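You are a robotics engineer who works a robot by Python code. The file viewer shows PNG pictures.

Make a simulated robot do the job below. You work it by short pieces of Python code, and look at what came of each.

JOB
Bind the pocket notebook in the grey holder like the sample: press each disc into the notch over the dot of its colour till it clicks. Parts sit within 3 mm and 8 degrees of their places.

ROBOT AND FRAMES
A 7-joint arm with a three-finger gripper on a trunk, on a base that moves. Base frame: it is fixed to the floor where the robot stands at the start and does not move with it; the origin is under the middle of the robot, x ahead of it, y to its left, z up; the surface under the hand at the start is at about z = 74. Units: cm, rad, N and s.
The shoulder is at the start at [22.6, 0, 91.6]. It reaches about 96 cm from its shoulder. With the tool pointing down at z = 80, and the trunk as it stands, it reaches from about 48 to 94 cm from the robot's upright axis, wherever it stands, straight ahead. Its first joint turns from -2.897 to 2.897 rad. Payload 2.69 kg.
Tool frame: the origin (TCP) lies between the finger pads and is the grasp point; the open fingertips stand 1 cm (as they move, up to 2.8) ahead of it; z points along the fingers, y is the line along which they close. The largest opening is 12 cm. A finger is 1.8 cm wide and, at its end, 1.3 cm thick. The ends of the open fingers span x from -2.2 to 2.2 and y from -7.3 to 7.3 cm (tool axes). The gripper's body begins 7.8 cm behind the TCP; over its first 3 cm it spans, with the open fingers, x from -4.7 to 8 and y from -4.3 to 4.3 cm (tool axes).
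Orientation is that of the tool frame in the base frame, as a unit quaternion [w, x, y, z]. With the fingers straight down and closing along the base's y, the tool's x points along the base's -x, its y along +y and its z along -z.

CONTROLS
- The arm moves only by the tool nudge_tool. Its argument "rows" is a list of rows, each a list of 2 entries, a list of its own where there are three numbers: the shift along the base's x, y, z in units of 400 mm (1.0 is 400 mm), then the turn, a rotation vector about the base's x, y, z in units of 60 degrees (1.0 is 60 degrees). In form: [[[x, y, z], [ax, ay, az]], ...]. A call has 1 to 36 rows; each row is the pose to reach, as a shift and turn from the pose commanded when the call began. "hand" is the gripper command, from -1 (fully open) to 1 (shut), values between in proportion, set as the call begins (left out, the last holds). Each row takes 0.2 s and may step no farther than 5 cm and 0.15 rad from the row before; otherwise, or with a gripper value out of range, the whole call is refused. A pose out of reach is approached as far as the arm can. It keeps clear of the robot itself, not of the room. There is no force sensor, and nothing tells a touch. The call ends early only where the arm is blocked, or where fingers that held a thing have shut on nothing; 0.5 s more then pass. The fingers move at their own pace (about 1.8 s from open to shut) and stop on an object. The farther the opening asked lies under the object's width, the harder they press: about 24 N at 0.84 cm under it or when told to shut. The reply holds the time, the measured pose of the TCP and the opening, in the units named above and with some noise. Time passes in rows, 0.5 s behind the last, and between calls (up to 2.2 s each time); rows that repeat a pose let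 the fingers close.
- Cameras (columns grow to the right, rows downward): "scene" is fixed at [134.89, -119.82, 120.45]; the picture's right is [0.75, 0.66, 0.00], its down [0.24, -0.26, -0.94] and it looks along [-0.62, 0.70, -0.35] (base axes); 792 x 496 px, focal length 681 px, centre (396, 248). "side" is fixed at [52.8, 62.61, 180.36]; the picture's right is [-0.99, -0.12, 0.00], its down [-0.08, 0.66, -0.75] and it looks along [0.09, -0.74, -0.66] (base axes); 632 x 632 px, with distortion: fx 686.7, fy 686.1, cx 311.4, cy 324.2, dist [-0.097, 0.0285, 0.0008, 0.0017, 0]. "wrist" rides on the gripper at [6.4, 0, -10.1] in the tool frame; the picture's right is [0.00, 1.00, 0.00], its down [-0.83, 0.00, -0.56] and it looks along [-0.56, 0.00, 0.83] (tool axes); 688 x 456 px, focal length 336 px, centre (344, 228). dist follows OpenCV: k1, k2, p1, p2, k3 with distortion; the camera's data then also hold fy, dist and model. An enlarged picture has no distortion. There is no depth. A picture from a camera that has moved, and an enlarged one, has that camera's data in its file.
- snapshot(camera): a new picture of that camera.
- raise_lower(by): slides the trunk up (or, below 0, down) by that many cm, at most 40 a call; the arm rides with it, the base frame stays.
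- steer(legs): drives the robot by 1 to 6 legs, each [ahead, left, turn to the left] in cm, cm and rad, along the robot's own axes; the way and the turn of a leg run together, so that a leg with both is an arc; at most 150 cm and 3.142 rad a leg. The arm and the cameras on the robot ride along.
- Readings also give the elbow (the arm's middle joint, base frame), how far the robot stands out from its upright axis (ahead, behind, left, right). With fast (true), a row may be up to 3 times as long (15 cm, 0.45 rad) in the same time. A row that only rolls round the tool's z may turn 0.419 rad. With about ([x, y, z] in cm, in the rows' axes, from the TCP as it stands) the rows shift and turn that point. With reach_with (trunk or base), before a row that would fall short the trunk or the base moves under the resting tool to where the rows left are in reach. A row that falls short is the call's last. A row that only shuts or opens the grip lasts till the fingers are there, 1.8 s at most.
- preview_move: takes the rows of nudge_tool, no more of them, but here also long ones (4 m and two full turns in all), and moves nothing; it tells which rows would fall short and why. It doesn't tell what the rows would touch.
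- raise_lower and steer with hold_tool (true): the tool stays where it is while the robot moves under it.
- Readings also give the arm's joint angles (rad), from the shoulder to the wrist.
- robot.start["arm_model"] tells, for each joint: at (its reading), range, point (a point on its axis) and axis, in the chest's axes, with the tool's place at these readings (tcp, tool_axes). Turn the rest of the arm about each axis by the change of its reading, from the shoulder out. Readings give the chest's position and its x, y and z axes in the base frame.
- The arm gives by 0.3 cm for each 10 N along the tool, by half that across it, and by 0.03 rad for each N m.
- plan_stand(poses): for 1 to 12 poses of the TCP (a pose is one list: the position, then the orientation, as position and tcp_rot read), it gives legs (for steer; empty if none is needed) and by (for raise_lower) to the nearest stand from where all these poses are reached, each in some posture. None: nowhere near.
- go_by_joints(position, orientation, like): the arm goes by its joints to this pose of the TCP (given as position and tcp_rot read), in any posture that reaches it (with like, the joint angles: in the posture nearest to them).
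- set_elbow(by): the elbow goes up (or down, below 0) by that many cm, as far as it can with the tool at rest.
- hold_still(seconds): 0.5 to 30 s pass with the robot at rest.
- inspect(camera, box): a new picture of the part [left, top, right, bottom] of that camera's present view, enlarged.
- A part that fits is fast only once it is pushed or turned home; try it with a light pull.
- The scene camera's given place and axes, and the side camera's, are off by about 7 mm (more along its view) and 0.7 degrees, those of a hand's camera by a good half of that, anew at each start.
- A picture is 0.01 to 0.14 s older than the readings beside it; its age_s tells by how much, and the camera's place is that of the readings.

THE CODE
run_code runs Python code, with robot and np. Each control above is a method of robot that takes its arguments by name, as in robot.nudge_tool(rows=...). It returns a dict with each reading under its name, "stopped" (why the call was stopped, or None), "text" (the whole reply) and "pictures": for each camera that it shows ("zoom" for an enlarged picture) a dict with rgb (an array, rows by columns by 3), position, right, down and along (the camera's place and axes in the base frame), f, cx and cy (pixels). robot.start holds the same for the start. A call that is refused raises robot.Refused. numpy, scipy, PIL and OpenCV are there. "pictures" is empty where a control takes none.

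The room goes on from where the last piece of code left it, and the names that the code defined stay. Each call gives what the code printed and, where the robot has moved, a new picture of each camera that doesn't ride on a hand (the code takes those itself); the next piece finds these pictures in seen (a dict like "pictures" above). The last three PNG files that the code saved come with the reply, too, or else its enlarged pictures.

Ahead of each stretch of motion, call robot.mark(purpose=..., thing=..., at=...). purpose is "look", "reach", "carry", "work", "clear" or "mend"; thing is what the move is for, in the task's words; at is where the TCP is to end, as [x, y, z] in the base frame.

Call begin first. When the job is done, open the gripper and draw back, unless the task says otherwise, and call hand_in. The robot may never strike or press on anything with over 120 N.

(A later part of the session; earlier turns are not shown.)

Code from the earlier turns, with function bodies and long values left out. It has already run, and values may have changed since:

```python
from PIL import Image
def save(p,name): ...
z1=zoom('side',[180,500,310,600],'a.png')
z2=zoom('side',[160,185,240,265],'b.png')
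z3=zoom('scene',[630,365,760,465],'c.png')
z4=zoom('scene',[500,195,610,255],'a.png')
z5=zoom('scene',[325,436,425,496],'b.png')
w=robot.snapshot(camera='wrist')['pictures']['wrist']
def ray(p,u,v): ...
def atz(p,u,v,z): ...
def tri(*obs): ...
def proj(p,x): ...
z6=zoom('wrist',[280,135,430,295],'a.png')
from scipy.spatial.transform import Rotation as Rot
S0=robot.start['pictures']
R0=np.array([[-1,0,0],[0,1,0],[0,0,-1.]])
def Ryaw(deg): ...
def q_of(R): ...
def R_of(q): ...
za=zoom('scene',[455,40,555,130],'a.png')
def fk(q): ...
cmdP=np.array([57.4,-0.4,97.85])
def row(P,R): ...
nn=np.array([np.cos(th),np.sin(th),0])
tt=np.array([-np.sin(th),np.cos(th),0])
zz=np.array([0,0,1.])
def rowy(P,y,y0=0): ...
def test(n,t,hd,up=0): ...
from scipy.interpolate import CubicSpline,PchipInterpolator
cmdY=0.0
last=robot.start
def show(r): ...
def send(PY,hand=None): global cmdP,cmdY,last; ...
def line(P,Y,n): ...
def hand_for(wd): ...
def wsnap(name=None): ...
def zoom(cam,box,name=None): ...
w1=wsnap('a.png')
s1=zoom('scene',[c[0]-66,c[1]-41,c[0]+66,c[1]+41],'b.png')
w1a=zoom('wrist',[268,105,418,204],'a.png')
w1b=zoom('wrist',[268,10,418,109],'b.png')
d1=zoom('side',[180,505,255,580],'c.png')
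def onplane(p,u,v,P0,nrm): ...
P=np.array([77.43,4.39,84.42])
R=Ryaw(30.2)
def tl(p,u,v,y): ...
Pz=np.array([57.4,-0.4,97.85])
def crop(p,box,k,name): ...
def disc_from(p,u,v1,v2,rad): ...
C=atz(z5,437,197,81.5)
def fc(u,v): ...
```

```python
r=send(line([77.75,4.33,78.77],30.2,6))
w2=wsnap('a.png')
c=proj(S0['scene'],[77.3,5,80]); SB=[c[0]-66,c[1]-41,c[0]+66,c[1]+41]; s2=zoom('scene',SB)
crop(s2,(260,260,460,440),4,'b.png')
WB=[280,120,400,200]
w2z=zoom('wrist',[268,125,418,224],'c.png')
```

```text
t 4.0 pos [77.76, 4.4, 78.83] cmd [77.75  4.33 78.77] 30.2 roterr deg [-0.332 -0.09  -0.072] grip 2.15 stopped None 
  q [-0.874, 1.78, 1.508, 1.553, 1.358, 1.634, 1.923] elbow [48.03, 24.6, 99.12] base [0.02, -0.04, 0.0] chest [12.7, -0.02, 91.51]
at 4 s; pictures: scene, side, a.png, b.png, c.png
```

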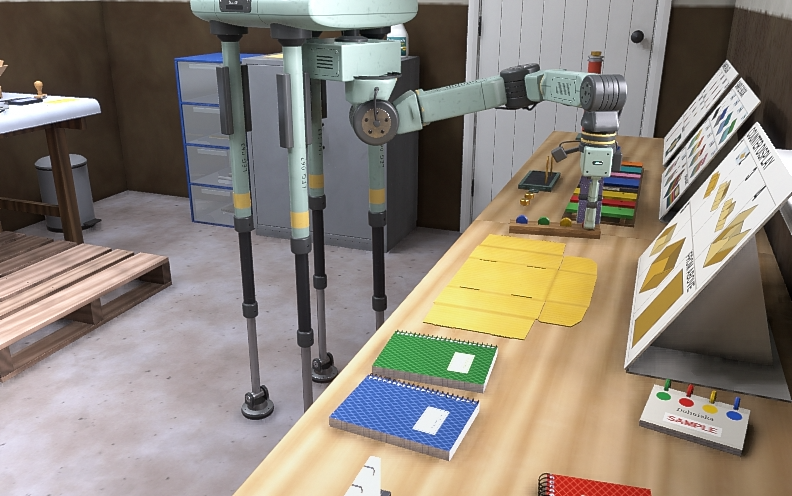

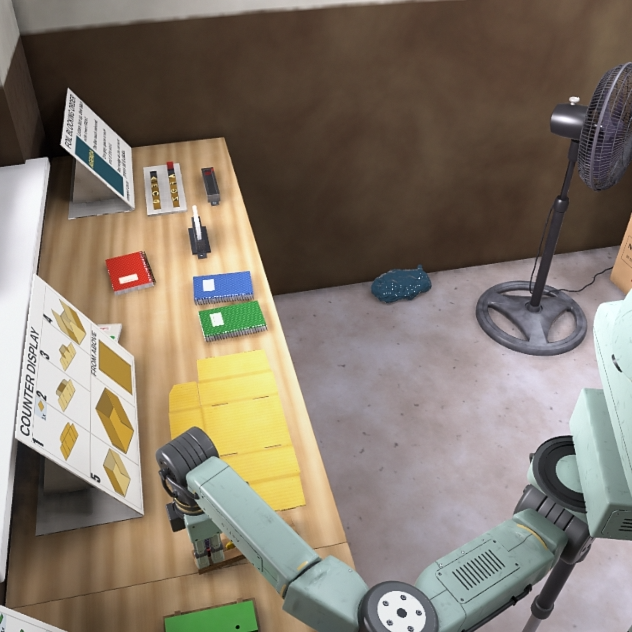

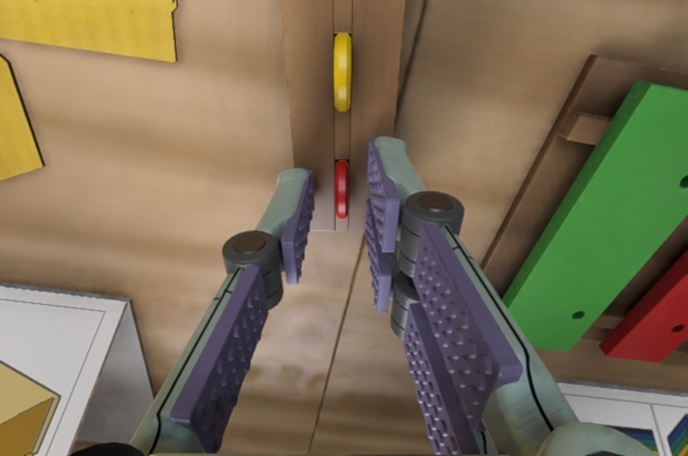

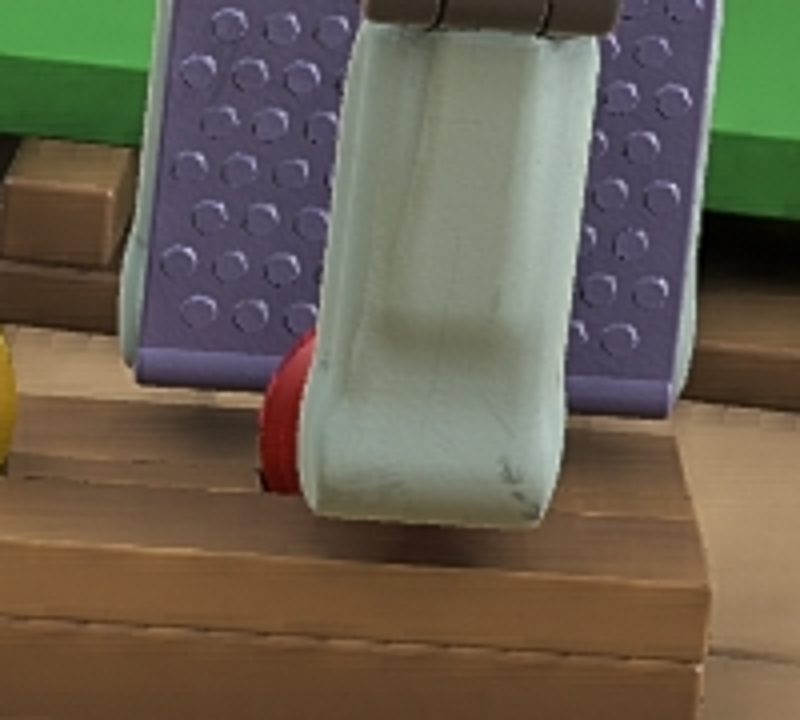

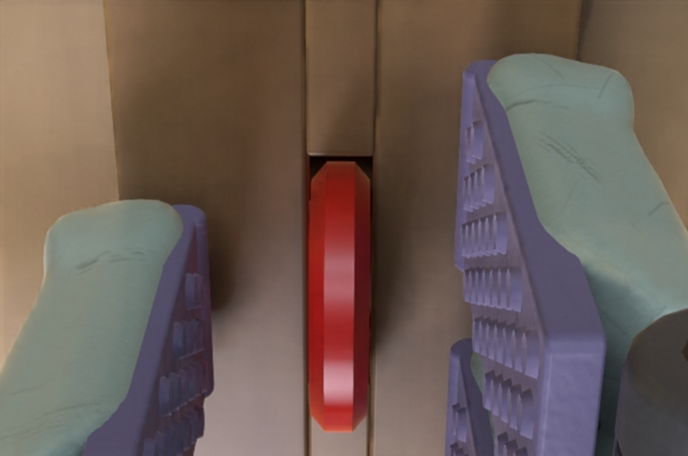

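```python
P=np.array([77.75,4.35,78.8])
print('padL',tl(s2,294,356,1.2),'padR',tl(s2,427,364.5,1.2),'disc',tl(s1,362,370,0.07))
r=send([np.r_[cmdP,cmdY]],hand=1)
s3=zoom('scene',SB)
crop(s3,(260,260,460,440),4,'b.png')
WB=[268,125,418,224]
w3z=zoom('wrist',WB,'c.png')
```

```text
padL [2.932 1.2   3.033] padR [-1.461  1.2    3.044] disc [0.749 0.07  3.013]
t 4.7 pos [77.76, 4.41, 78.82] cmd [77.75  4.33 78.77] 30.2 roterr deg [-0.332 -0.09  -0.072] grip 0.52 stopped None 
  q [-0.874, 1.78, 1.508, 1.553, 1.358, 1.634, 1.923] elbow [48.03, 24.6, 99.12] base [0.02, -0.04, 0.0] chest [12.7, -0.02, 91.51]
at 5 s; pictures: scene, side, b.png, c.png
```

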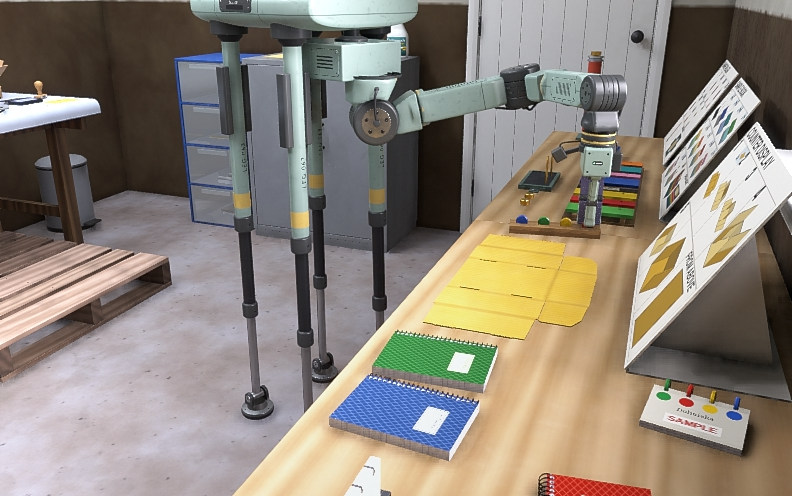

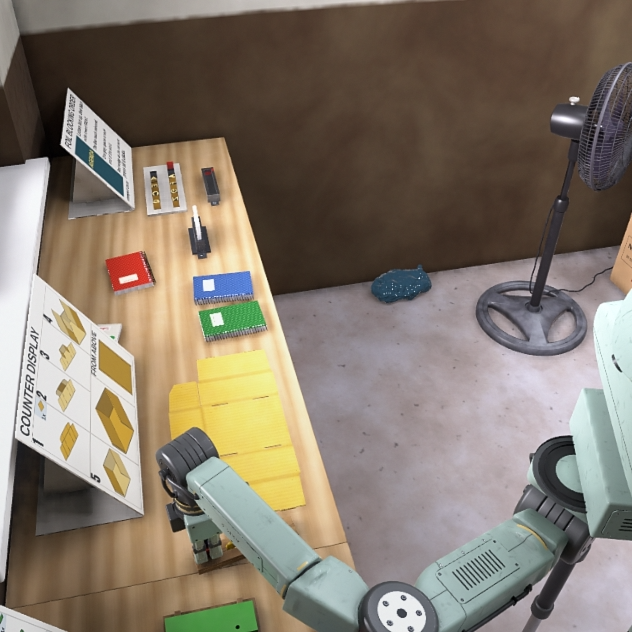

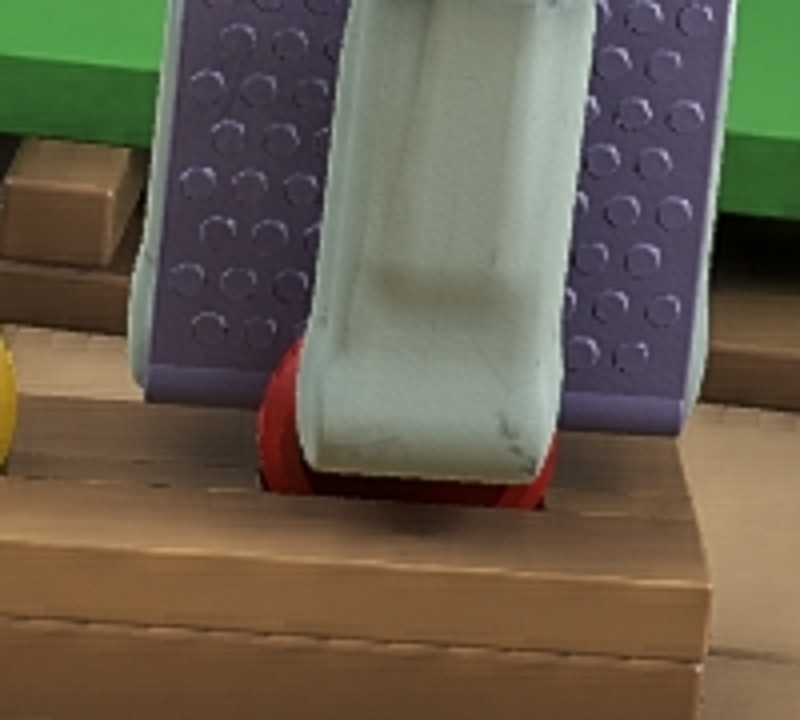

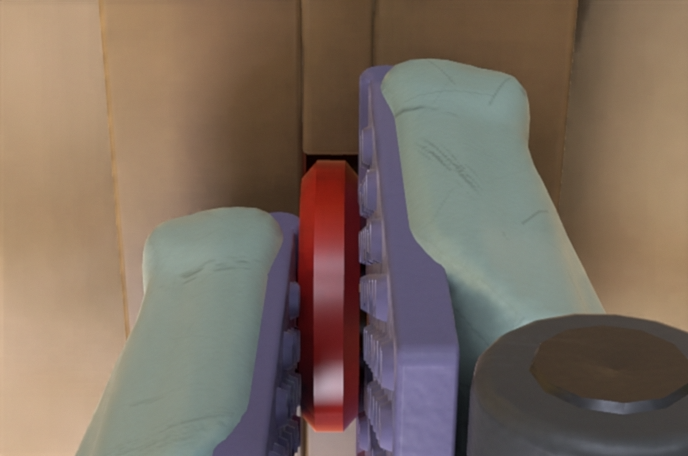

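```python
def nt(x): return np.array([x@nn,x@tt,x[2]])
print('board',[nt(atz(S0['scene'],*uv,74)) for uv in [(625,370),(638,262)]], nt(tri((S0['scene'],756,122),(S0['side'],15-6,438+2))[0]))
print('fan',atz(S0['side'],530,350,0),'pallet',atz(S0['scene'],170,283,0),atz(S0['scene'],0,380,0))
def path(wps,n,ease=0.25):
    # smooth path through way points (x,y,z,yaw), soft start and stop
    W=np.array([np.r_[cmdP,cmdY]]+[np.array(x,float) for x in wps])
    d=np.maximum(np.linalg.norm(np.diff(W[:,:3],axis=0),axis=1)/5,np.abs(np.diff(W[:,3]))/8.6)
    f=PchipInterpolator(np.r_[0,np.cumsum(np.sqrt(d))],W); X=f(np.linspace(0,np.sqrt(d).sum(),2000))
    c=np.r_[0,np.cumsum(np.maximum(np.linalg.norm(np.diff(X[:,:3],axis=0),axis=1)/5,np.abs(np.diff(X[:,3]))/8.6))]
    t=np.linspace(0,1,1001);v=np.minimum(1,np.minimum(t,1-t)/ease);s=np.cumsum(v);s=(s-s[0])/(s[-1]-s[0])
    k=np.interp(np.arange(1,n+1)/n,t,s)*c[-1]
    out=np.array([np.interp(k,c,X[:,j]) for j in range(4)]).T
    D=np.diff(np.vstack([W[0],out]),axis=0)
    print('max step',np.linalg.norm(D[:,:3],axis=1).max(),np.radians(np.abs(D[:,3]).max()))
    return list(out)
robot.mark(purpose='carry',thing='red disc',at=[102.2,-88,87])
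r=send(path([[77.75,4.33,81.3,30.2],[74,1,89,22],[63,-10,92,0]],11))
w4z=zoom('wrist',WB,'c.png')
```

```text
board [array([ 84.322, -76.238,  74.   ]), array([ 83.996, -35.812,  74.   ])] [ 99.557 -32.985 100.186]
fan [  -6.341 -134.952    0.   ] pallet [-121.881   19.558    0.   ] [-92.447 -60.888   0.   ]
max step 3.387163309680627 0.08178447450462477
t 7.3 pos [62.95, -10.12, 91.96] cmd [ 63. -10.  92.] -0.0 roterr deg [-0.    -0.115 -0.115] grip 0.52 stopped None 
  q [-0.808, 1.969, 1.199, 1.885, 1.072, 1.772, 1.943] elbow [47.44, 21.34, 106.61] base [0.02, -0.04, 0.0] chest [12.63, -0.04, 91.51]
at 7 s; pictures: scene, side, c.png
```

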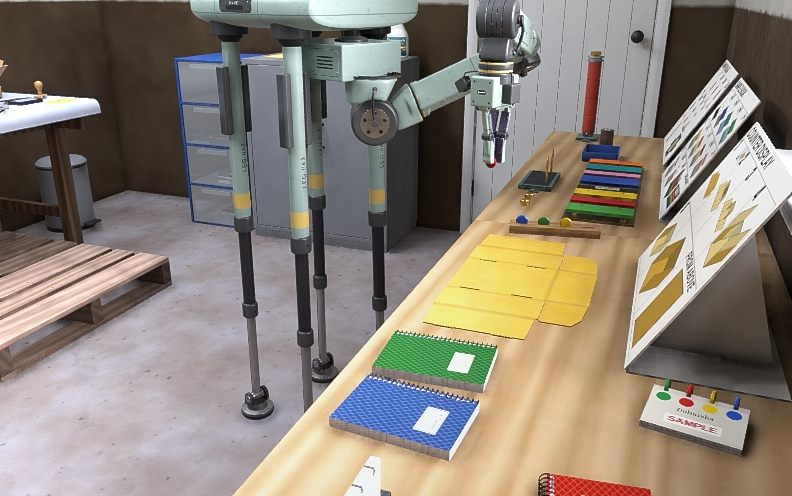

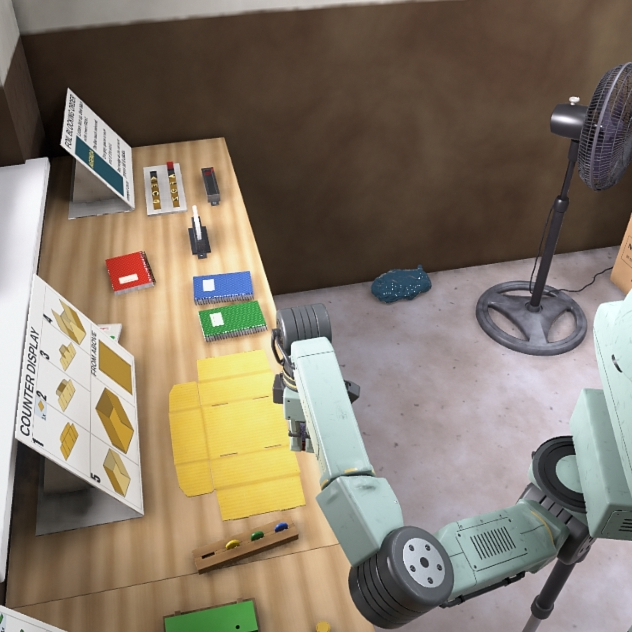

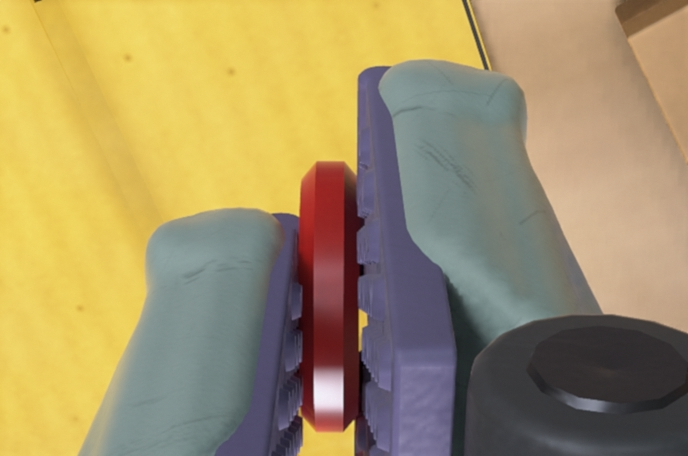

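```python
b0=np.array(last['robot x, y, heading'])
r=robot.steer(legs=[[22.8,-69.4,0.358]]); last=r
print(r['text'])
b1=np.array(r['robot x, y, heading'])
dh=b1[2]-b0[2];Rb=Rot.from_euler('z',dh).as_matrix()
cmdP=Rb@(cmdP-np.r_[b0[:2],0])+np.r_[b1[:2],0];cmdY+=np.degrees(dh)
show(r);print(nt(np.r_[b1[:2],0]),nt(cmdP))
w5=wsnap('a.png')
```

```text
clock: 13.2
position: [98.1, -51.37, 91.91]
tcp_rot: [0.0, -0.184, 0.983, 0.001]
grip_width: 0.52
joint angles: [-0.808, 1.969, 1.199, 1.885, 1.072, 1.772, 1.941]
elbow: [72.06, -27.6, 106.67]
trunk travel left (down, up): [-49.3, 12.1]
robot x, y, heading: [35.5, -65.07, 0.375]
stands out: [67.8, 30.6, 30.6, 30.6]
chest position: [47.39, -60.34, 91.59]
chest axes: [[0.9313, 0.3643, -0.0004], [-0.3643, 0.9313, 0.0004], [0.0005, -0.0002, 1.0]]
t 13.2 pos [98.1, -51.37, 91.91] cmd [ 97.751 -51.27   92.   ] 21.49 roterr deg [ 0.113  0.021 -0.282] grip 0.52 stopped None 
  q [-0.808, 1.969, 1.199, 1.885, 1.072, 1.772, 1.941] elbow [72.06, -27.6, 106.67] base [35.5, -65.07, 0.375] chest [47.39, -60.34, 91.59]
[ 10.464 -73.382   0.   ] [ 73.606 -82.256  92.   ]
at 13 s; pictures: scene, side, a.png
```

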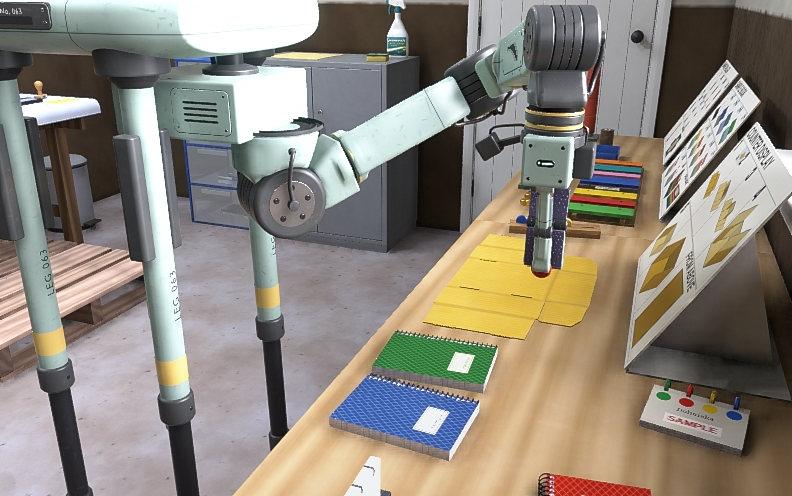

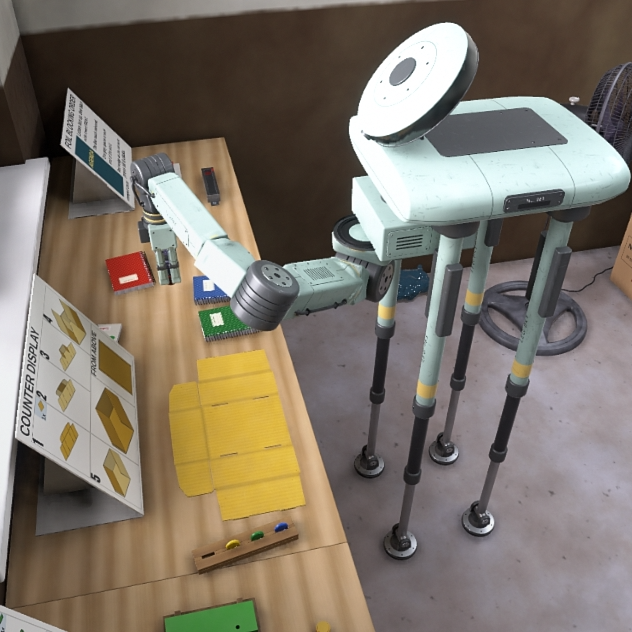

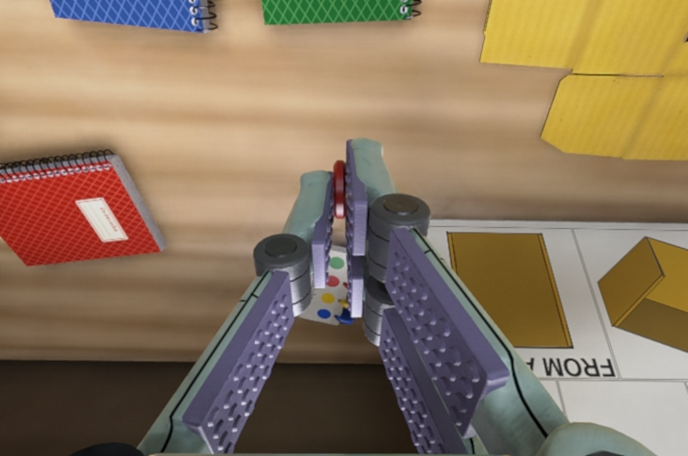

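```python
cmdP=np.array([98.1,-51.3,92.0]);cmdY=21.35
s5=zoom('scene',[478,215,610,298])
tg=nn*63.5+tt*-112.5+zz*89.5
r=send(path([np.r_[tg,20.5]],11,0.35))
w6=wsnap('a.png')
w6z=zoom('wrist',[150,100,350,232],'b.png')
s6=zoom('scene',[305,413,437,496],'c.png')
```

```text
max step 4.467819281165793 0.0020748669429303426
t 15.7 pos [98.7, -83.04, 89.46] cmd [ 98.877 -83.137  89.5  ] 20.5 roterr deg [ 0.225  0.041 -0.351] grip 0.52 stopped None 
  q [0.03, 1.997, 1.398, 1.644, 1.133, 1.702, 1.421] elbow [88.38, -49.05, 106.85] base [35.49, -65.07, 0.375] chest [47.35, -60.33, 91.56]
at 16 s; pictures: scene, side, a.png, b.png, c.png
```

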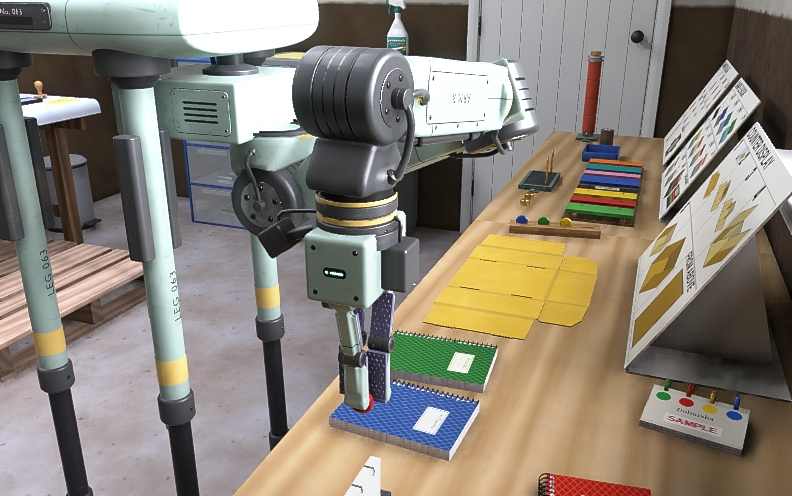

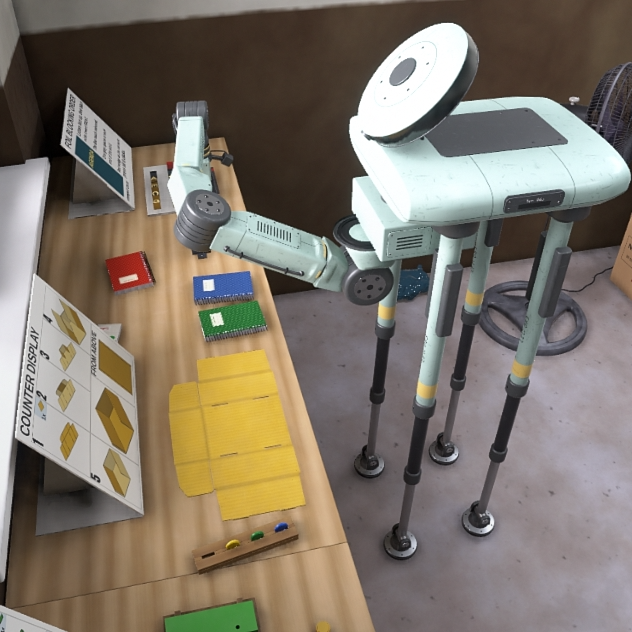

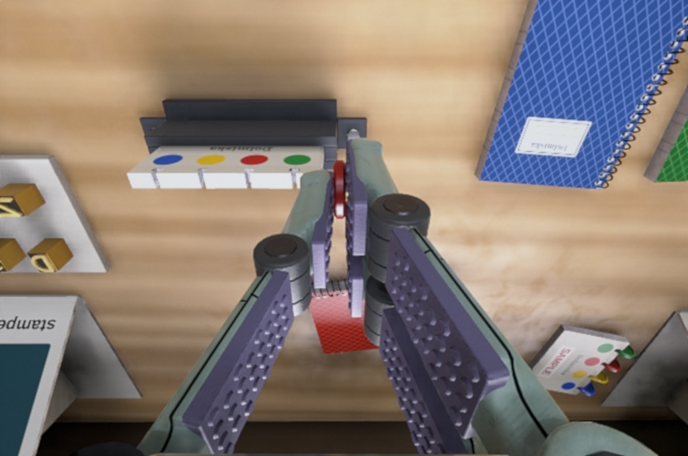

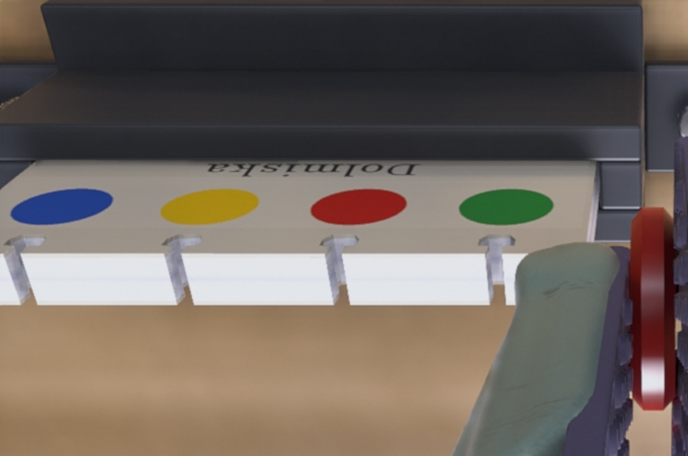

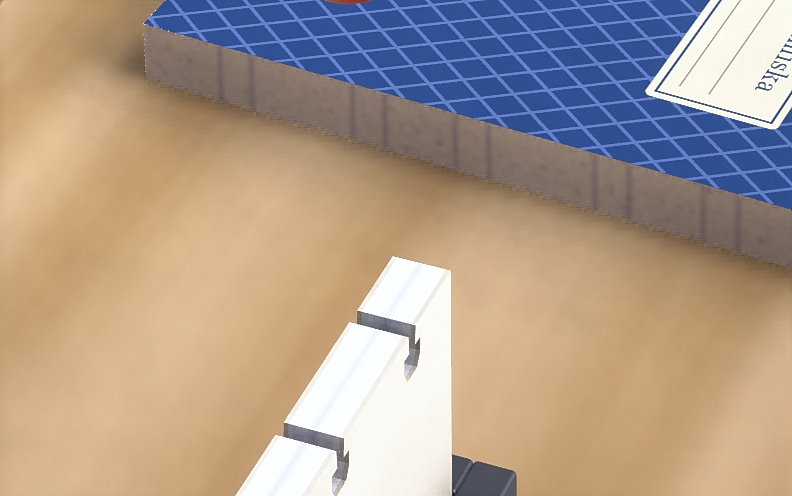

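```python
s6b=zoom('scene',[305,360,437,443],'a.png')
w6a=zoom('wrist',[215,140,330,216],'b.png')
w6b=zoom('wrist',[115,140,230,216],'c.png')
w6d=zoom('wrist',WB)
```

```text
at 16 s; pictures: a.png, b.png, c.png
```

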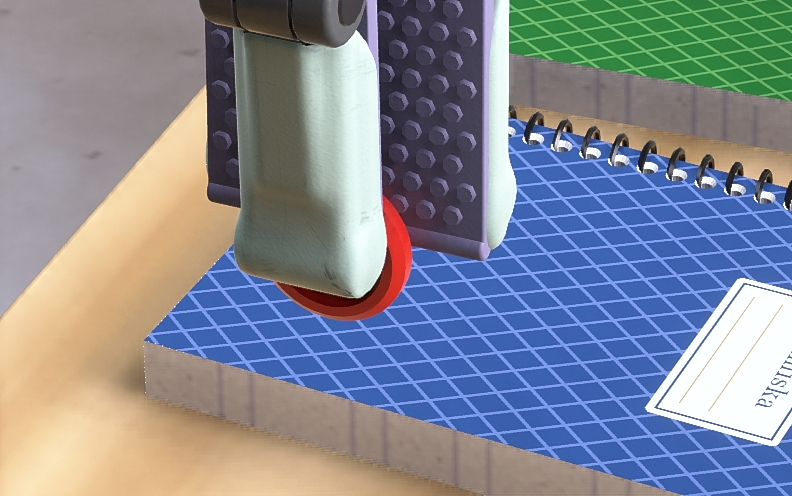

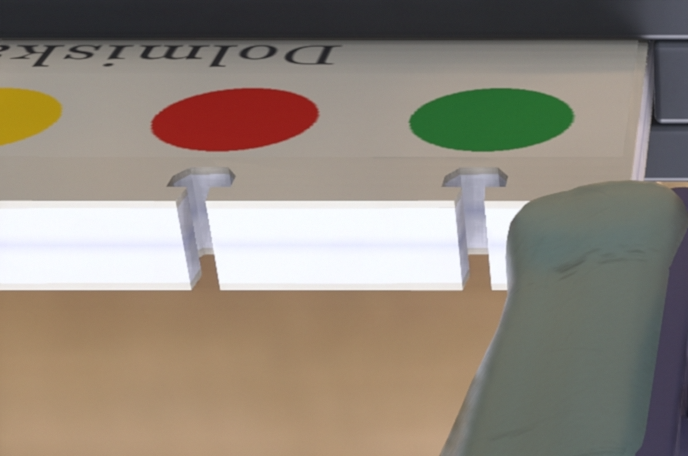

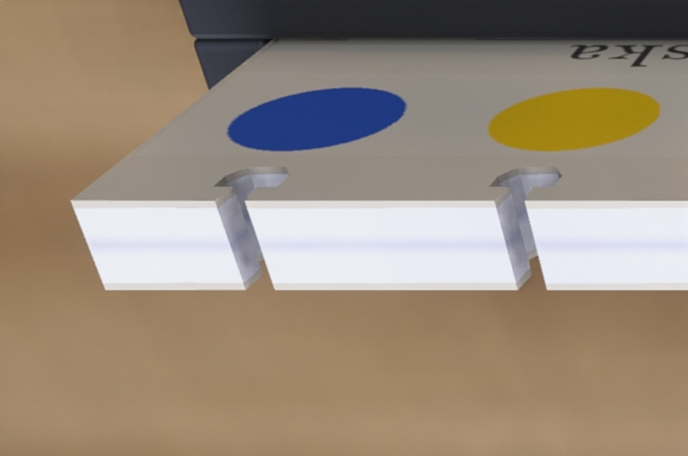

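```python
from scipy.optimize import least_squares
for p in (w,z6): p['rd']=robot.start
za['rd']=robot.start
PAR={}
def par(n,v,s): PAR[n]=(np.atleast_1d(np.array(v,float)),np.atleast_1d(np.array(s,float))*np.ones(np.size(v)))
par('wr',np.zeros(6),[.3]*3+[.005]*3);par('sc',np.zeros(6),[.7]*3+[.01]*3);par('si',np.zeros(6),[.7]*3+[.01]*3)
par('nb',[100.9,-84.6,81.5,.355,2.56,.93,.26,1.45],[5,5,5,.1,.3,.3,.2,.3])
par('tip',[1.0,2.75,2.6],[.05,.05,.2])
OBS=[]
def key(rd):
    k='pose%.2f'%rd['clock']
    if k not in PAR: par(k,np.zeros(6),[.06]*3+[.002]*3)
    return k
def pose(V,rd):
    d=V.get('pose%.2f'%rd['clock'],np.zeros(6)); return np.array(rd['position'])+d[:3],Rot.from_rotvec(d[3:]).as_matrix()@R_of(rd['tcp_rot'])
# nominal wrist camera in the tool frame, averaged from the pictures
cs=[];Ms=[]
for p in (w,w1,w2,w5,w6):
    Rr=R_of(p['rd']['tcp_rot']);cs.append(Rr.T@(p['position']-np.array(p['rd']['position'])));Ms.append(Rr.T@np.array([p['right'],p['down'],p['along']]).T)
print(np.mean(cs,0),np.mean(Ms,0))
WC=np.mean(cs,0)*[1,0,1];a_=np.mean(Ms,0)[:,2]*[1,0,1];a_/=np.linalg.norm(a_);WM=np.array([[0,1,0],np.cross(a_,[0,1,0]),a_]).T
def cam(V,p):
    pos=np.array(p['position'])
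    for k,c in (('sc',[134.89,-119.82,120.45]),('si',[52.8,62.61,180.36])):
        if np.linalg.norm(pos-c)<.1:
            d=V[k];return pos+d[:3],Rot.from_rotvec(d[3:]).as_matrix()@np.array([p['right'],p['down'],p['along']]).T
    Pt,Rt=pose(V,p['rd']);d=V['wr'];return Pt+Rt@(WC+d[:3]),Rt@Rot.from_rotvec(d[3:]).as_matrix()@WM
def cal(p):
    o,M=cam(VV,p);q=dict(p);q.update(position=o,right=M[:,0],down=M[:,1],along=M[:,2]);return q
def ob(p,uv,fn,s=1.5,tag=''):
    if 'rd' in p: key(p['rd'])
    OBS.append((p,np.array(uv,float),fn,np.array(s,float),tag))
def free(n,L):
    par(n,tri(*[(p,*uv) for p,uv in L])[0],20)
    for p,uv in L: ob(p,uv,lambda V,n=n:V[n],1.5 if p['f']>700 else .8,n)
def toolpt(p,uv,f,s):
    def fn(V):
        Pt,Rt=pose(V,p['rd']);return Pt+Rt@np.array(f(V))
    ob(p,uv,fn,s,'tool')
def nbp(V,i,side,face,end=0):
    b=V['nb'];n_=np.array([np.cos(b[3]),np.sin(b[3]),0]);t_=np.array([-n_[1],n_[0],0])
    return b[:3]+t_*(-i*b[4]+side*b[6]/2+end*b[7])+n_*face*b[5]/2
def nbo(p,uv,i,side,face,end=0,s=1.5): ob(p,uv,lambda V:nbp(V,i,side,face,end),s,'nb')
free('A',[(z1,(61,319)),(d1,(104,381)),(z4,(726,295)),(s1,(437,406)),(z6,(402,417))])
free('B',[(z1,(90,416)),(d1,(156,546)),(z4,(718,250)),(s1,(429,369)),(z6,(481,384))])
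free('C',[(z1,(537,144)),(z4,(69,252)),(z6,(179,95))])
free('D',[(z1,(576,233)),(z4,(75,209)),(z6,(272,43))])
free('E1',[(z1,(73,358)),(d1,(124,449)),(w1a,(300,354)),(z6,(434,404))])
free('E2',[(z1,(78,374)),(d1,(133,476)),(w1a,(347,354)),(z6,(447,399))])
free('H1',[(z4,(588,104)),(s1,(322,248)),(w,(493,214)),(w1,(594,139))])
free('H2',[(s1,(548,272)),(w1,(525,254)),(w2,(578,314))])
free('H3',[(s1,(560,228)),(w1,(606,265)),(w2,(678,328))])
free('Y1',[(z1,(211,171)),(d1,(360,134)),(z4,(474,381)),(s1,(226,478)),(z6,(238,333)),(w1,(216,51)),(w2,(176,61))])
for p,L in ((w6a,[((456,201),0,-1,-1),((485,201),0,1,-1),((462,290),0,-1,1),((491,290),0,1,1),((176,201),1,-1,-1),((205,201),1,1,-1),((191,290),1,-1,1),((219,290),1,1,1)]),
            (w6b,[((495,201),2,-1,-1),((525,201),2,1,-1),((517,290),2,-1,1),((547,290),2,1,1),((215,201),3,-1,-1),((245,201),3,1,-1),((245,290),3,-1,1),((275,290),3,1,1)]),
            (z5,[((314,250),0,1,-1),((389,269),0,1,1),((303,266),0,-1,-1),((381,284),0,-1,1),((216,398),1,1,-1),((295,419),1,1,1),((205,415),1,-1,-1),((285,436),1,-1,1)])):
    for uv,i,sd,f_ in L: nbo(p,uv,i,sd,f_)
nbo(w6b,(72,201),3,0,-1,-1);nbo(w6b,(106,290),3,0,1,-1);nbo(z5,(360,179),0,0,-1,1);nbo(z5,(437,197),0,0,1,1)
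nbo(z2,(316,327),0,0,-1,1);nbo(z2,(289,330),0,0,1,1);nbo(z2,(271,166),3,0,0,-1)
for i,uv in enumerate([(298,306),(290,265),(283,226),(275,187)]): nbo(z2,uv,i,0,0)
# finger tips (centre line of the pad's rounded end)
toolpt(za,(389,376),lambda V:[2.2,6.15,V['tip'][0]-.15],2);toolpt(za,(487,386),lambda V:[-2.2,6.15,V['tip'][0]-.15],2)
toolpt(s1,(304,191),lambda V:[2.2,1.25,V['tip'][1]-.15],1.5);toolpt(s1,(440,199.5),lambda V:[-2.2,1.25,V['tip'][1]-.15],1.5)
toolpt(s2,(294,351.5),lambda V:[2.2,1.25,V['tip'][1]-.15],1.5);toolpt(s2,(428,360),lambda V:[-2.2,1.25,V['tip'][1]-.15],1.5)
toolpt(s3,(297,356),lambda V:[2.2,.41,V['tip'][2]-.15],1.5);toolpt(s3,(431,364),lambda V:[-2.2,.41,V['tip'][2]-.15],1.5)
toolpt(s6b,(211,193),lambda V:[2.2,.41,V['tip'][2]-.15],2);toolpt(s6b,(485,251),lambda V:[-2.2,.41,V['tip'][2]-.15],2)
toolpt(w2z,(482,76),lambda V:[2.2,1.25,V['tip'][1]-.15],4);toolpt(w2z,(189,218),lambda V:[.9,-1.25,V['tip'][1]-.15],4);toolpt(w2z,(465,351),lambda V:[-.4,1.25,V['tip'][1]-.15],4)
toolpt(w4z,(376,83),lambda V:[2.2,.41,V['tip'][2]-.15],4);toolpt(w4z,(283,227),lambda V:[.9,-.41,V['tip'][2]-.15],4)
toolpt(w,(164,193),lambda V:[.9,-6.15,V['tip'][0]-.15],2);toolpt(w,(526,161),lambda V:[2.2,6.15,V['tip'][0]-.15],2);toolpt(w,(505,226),lambda V:[-.4,6.15,V['tip'][0]-.15],2)
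VV={}
def solve():
    global VV
    ks=list(PAR);x0=np.concatenate([PAR[k][0] for k in ks]);sg=np.concatenate([PAR[k][1] for k in ks]);ix=np.cumsum([0]+[len(PAR[k][0]) for k in ks])
    un=lambda x:{k:x[ix[i]:ix[i+1]] for i,k in enumerate(ks)}
    def res(x):
        V=un(x);out=[];cc={}
        for p,uv,fn,s,_ in OBS:
            if id(p) not in cc: cc[id(p)]=cam(V,p)
            o,M=cc[id(p)];d=M.T@(fn(V)-o);out.append((np.array([p['cx'],p['cy']])+p['f']*d[:2]/d[2]-uv)/s)
        return np.r_[np.concatenate(out),(x-x0)/sg]
    xi=np.concatenate([VV.get(k,PAR[k][0]) for k in ks])
    S=least_squares(res,xi,x_scale=np.minimum(sg,.5),loss='soft_l1',f_scale=2,max_nfev=10);VV=un(S.x)
    sd=un(np.sqrt(np.diag(np.linalg.inv(S.jac.T@S.jac))))
    e=S.fun[:2*len(OBS)].reshape(-1,2);print('rms',e.std(),[(OBS[i][4],OBS[i][1],e[i]) for i in range(len(e)) if np.abs(e[i]).max()>2.2])
    for k in ks:
        if k in('wr','sc','si','nb','tip') : print(k,VV[k],'+-',sd[k])
solve()
for k in 'A B C D E1 E2 Y1'.split(): print(k,VV[k])
for k in VV:
    if k.startswith('pose'): print(k,VV[k])
```

```text
[  6.287  -0.075 -10.155] [[ 0.005 -0.831 -0.556]
 [ 1.     0.004  0.003]
 [-0.    -0.556  0.831]]
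rms 5.853709481723479 [('A', array([ 61., 319.]), array([ 4.216, -0.73 ])), ('A', array([104., 381.]), array([8.206, 0.945])), ('A', array([726., 295.]), array([3.614, 1.276])), ('A', array([437., 406.]), array([3.001, 1.842])), ('A', array([402., 417.]), array([ 5.748, -6.366])), ('B', array([ 90., 416.]), array([ 4.649, -0.857])), ('B', array([156., 546.]), array([7.148, 0.683])), ('B', array([718., 250.]), array([2.785, 2.073])), ('B', array([429., 369.]), array([3.2  , 2.173])), ('B', array([481., 384.]), array([ 6.248, -6.475])), ('C', array([537., 144.]), array([ 2.275, -3.426])), ('C', array([ 69., 252.]), array([4.295, 4.431])), ('C', array([179.,  95.]), array([ 0.716, -3.883])), ('D', array([576., 233.]), array([ 2.852, -3.501])), ('D', array([ 75., 209.]), array([4.864, 5.519])), ('D', array([272.,  43.]), array([ 0.757, -4.191])), ('E1', array([ 73., 358.]), array([-7.468,  1.596])), ('E1', array([124., 449.]), array([-11.392,   3.773])), ('E1', array([300., 354.]), array([1.073, 3.134])), ('E1', array([434., 404.]), array([ 1.985, -4.669])), ('E2', array([ 78., 374.]), array([-7.515,  1.678])), ('E2', array([133., 476.]), array([-11.803,   4.049])), ('E2', array([347., 354.]), array([0.708, 3.263])), ('E2', array([447., 399.]), array([ 1.977, -4.991])), ('H1', array([588., 104.]), array([-0.211, -3.101])), ('H1', array([322., 248.]), array([-0.185, -2.582])), ('H1', array([493., 214.]), array([-4.092, -1.518])), ('H1', array([594., 139.]), array([-5.643, -7.262])), ('H2', array([548., 272.]), array([ 1.592, -9.038])), ('H2', array([525., 254.]), array([-3.916, -1.867])), ('H2', array([578., 314.]), array([-4.453, -1.324])), ('H3', array([560., 228.]), array([ 0.201, -9.531])), ('H3', array([606., 265.]), array([-4.969, -1.364])), ('H3', array([678., 328.]),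 array([-3.434, -2.113])), ('Y1', array([211., 171.]), array([ 1.488, -6.051])), ('Y1', array([360., 134.]), array([  2.932, -11.201])), ('Y1', array([474., 381.]), array([5.592, 4.163])), ('Y1', array([226., 478.]), array([5.318, 4.025])), ('Y1', array([238., 333.]), array([ 1.81 , -2.393])), ('Y1', array([216.,  51.]), array([7.14 , 4.452])), ('Y1', array([176.,  61.]), array([9.34 , 0.881])), ('nb', array([456., 201.]), array([ 1.966, -7.947])), ('nb', array([485., 201.]), array([ 1.388, -8.284])), ('nb', array([462., 290.]), array([ 4.562, -8.4  ])), ('nb', array([491., 290.]), array([ 3.49 , -8.724])), ('nb', array([176., 201.]), array([ 4.714, -4.642])), ('nb', array([205., 201.]), array([ 4.108, -4.979])), ('nb', array([191., 290.]), array([ 6.154, -5.226])), ('nb', array([219., 290.]), array([ 5.721, -5.549])), ('nb', array([495., 201.]), array([ 7.205, -1.343])), ('nb', array([525., 201.]), array([ 5.904, -1.679])), ('nb', array([517., 290.]), array([ 8.807, -2.056])), ('nb', array([547., 290.]), array([ 7.015, -2.379])), ('nb', array([215., 201.]), array([10.504,  1.951])), ('nb', array([245., 201.]), array([9.175, 1.616])), ('nb', array([245., 290.]), array([11.588,  1.109])), ('nb', array([275., 290.]), array([9.769, 0.786])), ('nb', array([314., 250.]), array([13.994, -0.151])), ('nb', array([389., 269.]), array([16.342,  0.106])), ('nb', array([303., 266.]), array([15.073, -0.899])), ('nb', array([381., 284.]), array([15.598,  0.128])), ('nb', array([216., 398.]), array([15.728,  2.055])), ('nb', array([295., 419.]), array([17.193,  2.039])), ('nb', array([205., 415.]), array([16.292,  1.458])), ('nb', array([285., 436.]), array([17.278,  1.557])), ('nb', array([ 72., 201.]), array([14.174,  3.598])), ('nb', array([106., 290.]), array([14.996,  2.691])), ('nb',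 array([360., 179.]), array([13.34 , -0.421])), ('nb', array([437., 197.]), array([13.505,  0.018])), ('nb', array([271., 166.]), array([-3.789, -1.545])), ('nb', array([283., 226.]), array([-2.573, -1.126])), ('nb', array([275., 187.]), array([-3.214, -1.327])), ('tool', array([389., 376.]), array([ 4.573, -0.606])), ('tool', array([487., 386.]), array([4.503, 0.561])), ('tool', array([304., 191.]), array([ 4.103, -2.537])), ('tool', array([440. , 199.5]), array([ 3.465, -2.83 ])), ('tool', array([294. , 351.5]), array([ 6.892, -3.659])), ('tool', array([428., 360.]), array([ 6.466, -3.638])), ('tool', array([297., 356.]), array([ 6.052, -4.138])), ('tool', array([431., 364.]), array([ 6.154, -3.736])), ('tool', array([211., 193.]), array([  8.537, -11.555])), ('tool', array([485., 251.]), array([  7.339, -10.532])), ('tool', array([482.,  76.]), array([-1.637, -2.324])), ('tool', array([465., 351.]), array([-0.608, -2.57 ])), ('tool', array([376.,  83.]), array([-0.22 , -2.652])), ('tool', array([283., 227.]), array([-0.788, -2.34 ])), ('tool', array([526., 161.]), array([-3.274, -2.217])), ('tool', array([505., 226.]), array([-2.629, -2.435]))]
wr [ 0.212  0.178  0.175 -0.001  0.002 -0.   ] +- [0.062 0.053 0.105 0.004 0.004 0.003]
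sc [ 0.083  0.021 -0.01   0.002 -0.001 -0.002] +- [0.345 0.232 0.428 0.003 0.004 0.002]
si [ 0.007 -0.063  0.042 -0.004 -0.001 -0.   ] +- [0.554 0.315 0.589 0.003 0.005 0.001]
nb [101.322 -84.837  81.817   0.369   2.618   0.929   0.267   1.444] +- [0.099 0.071 0.167 0.005 0.021 0.016 0.017 0.024]
tip [1.   2.75 2.61] +- [0.046 0.046 0.097]
A [80.4    4.284 75.183]
B [78.464  7.719 75.159]
C [64.887 -4.993 75.134]
D [62.924 -1.546 75.085]
E1 [80.347  5.549 74.537]
E2 [80.021  6.123 74.531]
Y1 [76.992 -3.386 73.778]
pose2.50 [-0.     0.    -0.001 -0.     0.     0.   ]
pose0.00 [-0.001  0.001 -0.001  0.     0.     0.   ]
pose4.00 [ 0.    -0.    -0.001 -0.    -0.    -0.   ]
pose15.70 [-0.007  0.003 -0.004  0.     0.    -0.   ]
pose4.70 [ 0. -0. -0. -0. -0.  0.]
pose7.30 [ 0. -0. -0.  0. -0. -0.]
at 16 s; pictures: none, as the robot has not moved
```

```python
def solve():
    global VV
    ks=list(PAR);x0=np.concatenate([PAR[k][0] for k in ks]);sg=np.concatenate([PAR[k][1] for k in ks]);ix=np.cumsum([0]+[len(PAR[k][0]) for k in ks])
    un=lambda x:{k:x[ix[i]:ix[i+1]] for i,k in enumerate(ks)}
    def res(x):
        V=un(x);out=[];cc={}
        for p,uv,fn,s,_ in OBS:
            if id(p) not in cc: cc[id(p)]=cam(V,p)
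            o,M=cc[id(p)];d=M.T@(fn(V)-o);out.append((np.array([p['cx'],p['cy']])+p['f']*d[:2]/d[2]-uv)/s)
        return np.r_[np.concatenate(out),(x-x0)/sg]
    x=np.concatenate([VV.get(k,PAR[k][0]) for k in ks])
    for it in range(6):
        r0=res(x);J=np.array([(res(x+1e-5*e)-r0)/1e-5 for e in np.eye(len(x))]).T
        wt=np.ones(len(r0)) if it<2 else 1/np.sqrt(1+(r0/2)**2)
        H=J.T@(J*wt[:,None]);x=x-np.linalg.solve(H,J.T@(wt*r0))
    VV=un(x);sd=un(np.sqrt(np.diag(np.linalg.inv(H))))
    e=res(x)[:2*len(OBS)].reshape(-1,2);print('rms',e.std(),[(OBS[i][4],OBS[i][1],e[i]) for i in range(len(e)) if np.abs(e[i]).max()>2.2][:12])
    for k in ks:
        if k in('wr','sc','si','nb','tip') : print(k,VV[k],'+-',sd[k])
solve()
for k in 'A B C D E1 E2 Y1'.split(): print(k,VV[k])
for k in VV:
    if k.startswith('pose'): print(k,VV[k])
```

```text
rms 0.43511574911233425 []
wr [ 0.219  0.132  0.533 -0.    -0.004 -0.006] +- [0.038 0.037 0.057 0.002 0.003 0.002]
sc [-0.167  0.454 -0.046  0.001  0.    -0.005] +- [0.212 0.131 0.226 0.001 0.003 0.001]
si [-0.099 -0.821  0.174 -0.002 -0.002  0.   ] +- [0.491 0.203 0.385 0.002 0.004 0.001]
nb [101.231 -84.831  82.179   0.355   2.549   0.907   0.272   1.44 ] +- [0.064 0.063 0.086 0.002 0.01  0.007 0.006 0.011]
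tip [0.964 2.771 2.651] +- [0.043 0.042 0.06 ]
A [80.651  3.889 75.562]
B [78.707  7.321 75.55 ]
C [65.029 -5.034 75.575]
D [63.072 -1.622 75.575]
E1 [79.842  5.325 75.574]
E2 [79.531  5.869 75.551]
Y1 [76.993 -3.41  74.13 ]
pose2.50 [ 0.042  0.075 -0.013  0.    -0.     0.   ]
pose0.00 [ 0.013 -0.023  0.047 -0.001  0.     0.   ]
pose4.00 [-0.017 -0.014 -0.023  0.    -0.     0.   ]
pose15.70 [-0.013 -0.008  0.013  0.001 -0.    -0.   ]
pose4.70 [-0.021 -0.017 -0.023 -0.     0.     0.   ]
pose7.30 [ 0.  0.  0.  0. -0. -0.]
at 16 s; pictures: none, as the robot has not moved
```

```python
def intool(p,x):
    Pt,Rt=pose(VV,p['rd']);return Rt.T@(x-Pt)
for rad in(1.2,1.22): print('disc in hand',intool(w6d,disc_from(cal(w6d),329.5,161,432,rad)),'rack red',disc_from(cal(w1a),323,87,294,rad),disc_from(cal(w2z),340,161,432,rad),'yel',disc_from(cal(w1b),322,89,347,rad))
DISC={}
for n,a,b,c in [('blue',(493,204),(158,219),(258,129)),('green',(378,246),(315,229),(318,220)),('yellow',(260,289),(475,240),(371,302)),('red',(139,334),(636,250),(419,374))]:
    DISC[n],e=tri((cal(z1),*a),(cal(z4),*b),(cal(z6),*c));print(n,DISC[n],e)
cmdP=cmdP+[-0.17,0.09,-0.03];cmdY-=0.3
N=[nbp(VV,i,0,0) for i in range(4)];NY=np.degrees(VV['nb'][3]);print(N,NY)
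tg=N[1]+zz*(2.75+1.2+0.7)
robot.mark(purpose='carry',thing='red disc',at=[float(x) for x in tg])
r=send(path([np.r_[tg,NY]],6,0.5))
w7z=zoom('wrist',WB,'a.png')
SB2=[305,413,437,496]
s7=zoom('scene',SB2,'b.png')
```

```text
disc in hand [0.11  0.002 2.678] rack red [77.553  4.371 76.234] [77.603  4.399 76.129] yel [73.797  2.191 76.106]
disc in hand [0.003 0.    2.883] rack red [77.649  4.422 75.938] [77.696  4.451 75.924] yel [73.831  2.205 75.807]
blue [66.147 -2.148 76.059] [0.02, 0.01, 0.02]
green [69.968  0.04  76.064] [0.01, 0.01, 0.01]
yellow [73.825  2.219 76.06 ] [0.02, 0.02, 0.03]
red [77.647  4.43  76.056] [0.02, 0.02, 0.03]
[array([101.231, -84.831,  82.179]), array([102.117, -87.22 ,  82.179]), array([103.002, -89.61 ,  82.179]), array([103.888, -92.   ,  82.179])] 20.335480847549736
max step 1.6689749503603826 0.0006576168288978347
t 17.3 pos [102.1, -87.19, 86.91] cmd [102.117 -87.22   86.829] 20.34 roterr deg [ 0.246 -0.072 -0.187] grip 0.52 stopped None 
  q [0.18, 1.951, 1.491, 1.473, 1.201, 1.684, 1.471] elbow [89.95, -53.83, 105.26] base [35.49, -65.07, 0.375] chest [47.35, -60.33, 91.56]
at 17 s; pictures: scene, side, a.png, b.png
```

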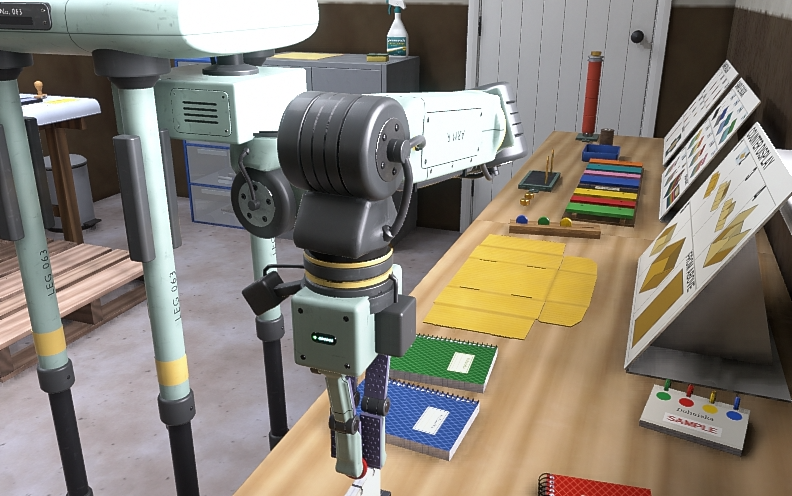

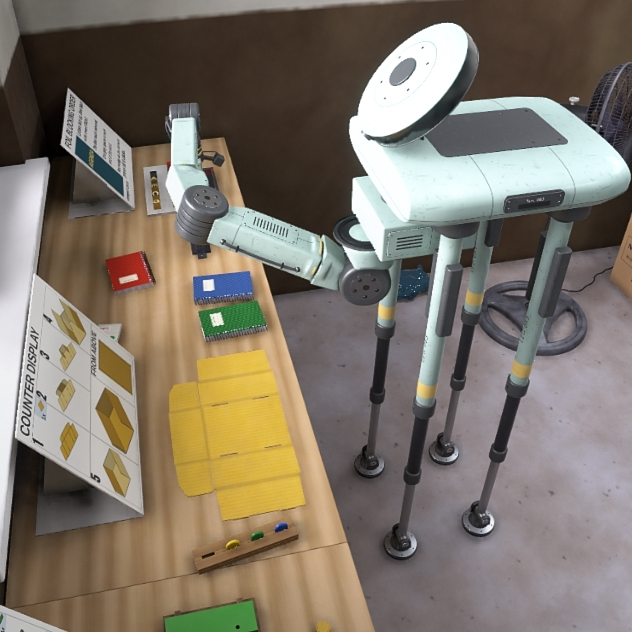

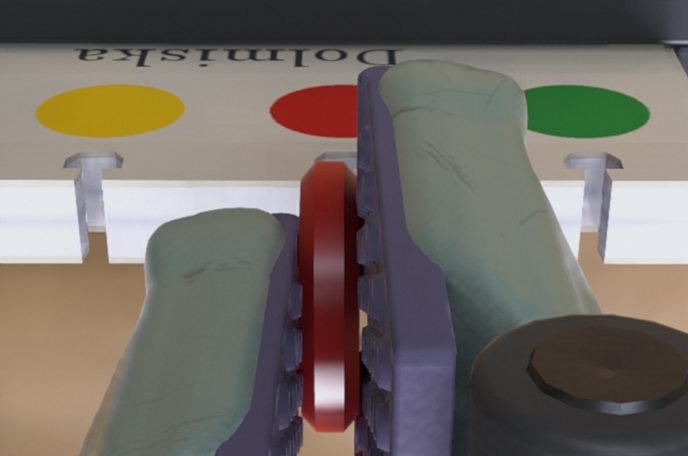

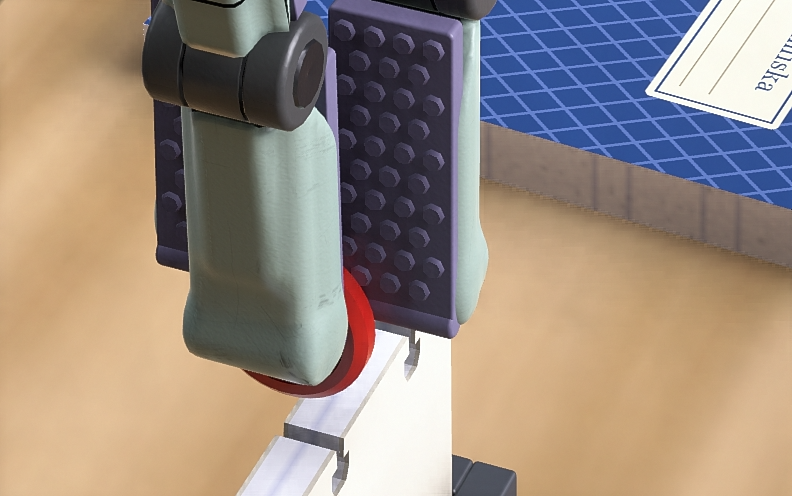

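```python
for uv,i,sd,f_ in [((76,180),2,-1,-1),((103,180),2,1,-1),((82,263),2,-1,1),((108,263),2,1,1),((582,181),0,-1,-1),((609,181),0,1,-1),((605,263.5),0,1,1)]: nbo(w7z,uv,i,sd,f_)
toolpt(s7,(160,254),lambda V:[2.2,.41,V['tip'][2]-.15],2);toolpt(s7,(454,329),lambda V:[-2.2,.41,V['tip'][2]-.15],2)
solve()
N=[nbp(VV,i,0,0) for i in range(4)];print(N)
print('notch in tool',intool(w7z,N[1]),intool(w7z,N[0]),intool(w7z,N[2]),pose(VV,last))
```

```text
rms 0.49670496111996654 []
wr [ 0.21   0.114  0.532 -0.002 -0.004 -0.007] +- [0.038 0.035 0.056 0.002 0.003 0.002]
sc [-0.186  0.621 -0.134  0.001  0.    -0.004] +- [0.175 0.106 0.201 0.001 0.003 0.001]
si [-0.114 -0.872  0.104 -0.002 -0.002  0.001] +- [0.49  0.197 0.381 0.002 0.004 0.001]
nb [101.261 -84.725  82.161   0.355   2.545   0.907   0.273   1.438] +- [0.045 0.05  0.07  0.002 0.009 0.006 0.006 0.011]
tip [0.966 2.766 2.687] +- [0.043 0.042 0.056]
[array([101.261, -84.725,  82.161]), array([102.145, -87.112,  82.161]), array([103.029, -89.498,  82.161]), array([103.913, -91.885,  82.161])]
notch in tool [-0.117  0.129  4.751] [-0.109  2.674  4.761] [-0.125 -2.416  4.742] (array([102.074, -87.294,  86.912]), array([[-0.939, -0.345,  0.001],
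       [-0.344,  0.939,  0.004],
       [-0.003,  0.004, -1.   ]]))
at 17 s; pictures: none, as the robot has not moved
```

```python
tg=cmdP+nn*0.17+tt*0.12-zz*0.68
robot.mark(purpose='work',thing='red disc',at=[float(x) for x in tg-zz*0.9])
r=send(line(tg,cmdY,2))
w8z=zoom('wrist',WB,'a.png')
s8=zoom('scene',SB2,'b.png')
```

```text
t 18.1 pos [102.38, -87.12, 86.02] cmd [102.234 -87.048  86.149] 20.34 roterr deg [ 0.225  0.04  -0.187] grip 0.52 stopped None 
  q [0.173, 1.941, 1.497, 1.485, 1.208, 1.674, 1.471] elbow [90.2, -53.21, 104.6] base [35.49, -65.07, 0.375] chest [47.35, -60.32, 91.56]
at 18 s; pictures: scene, side, a.png, b.png
```

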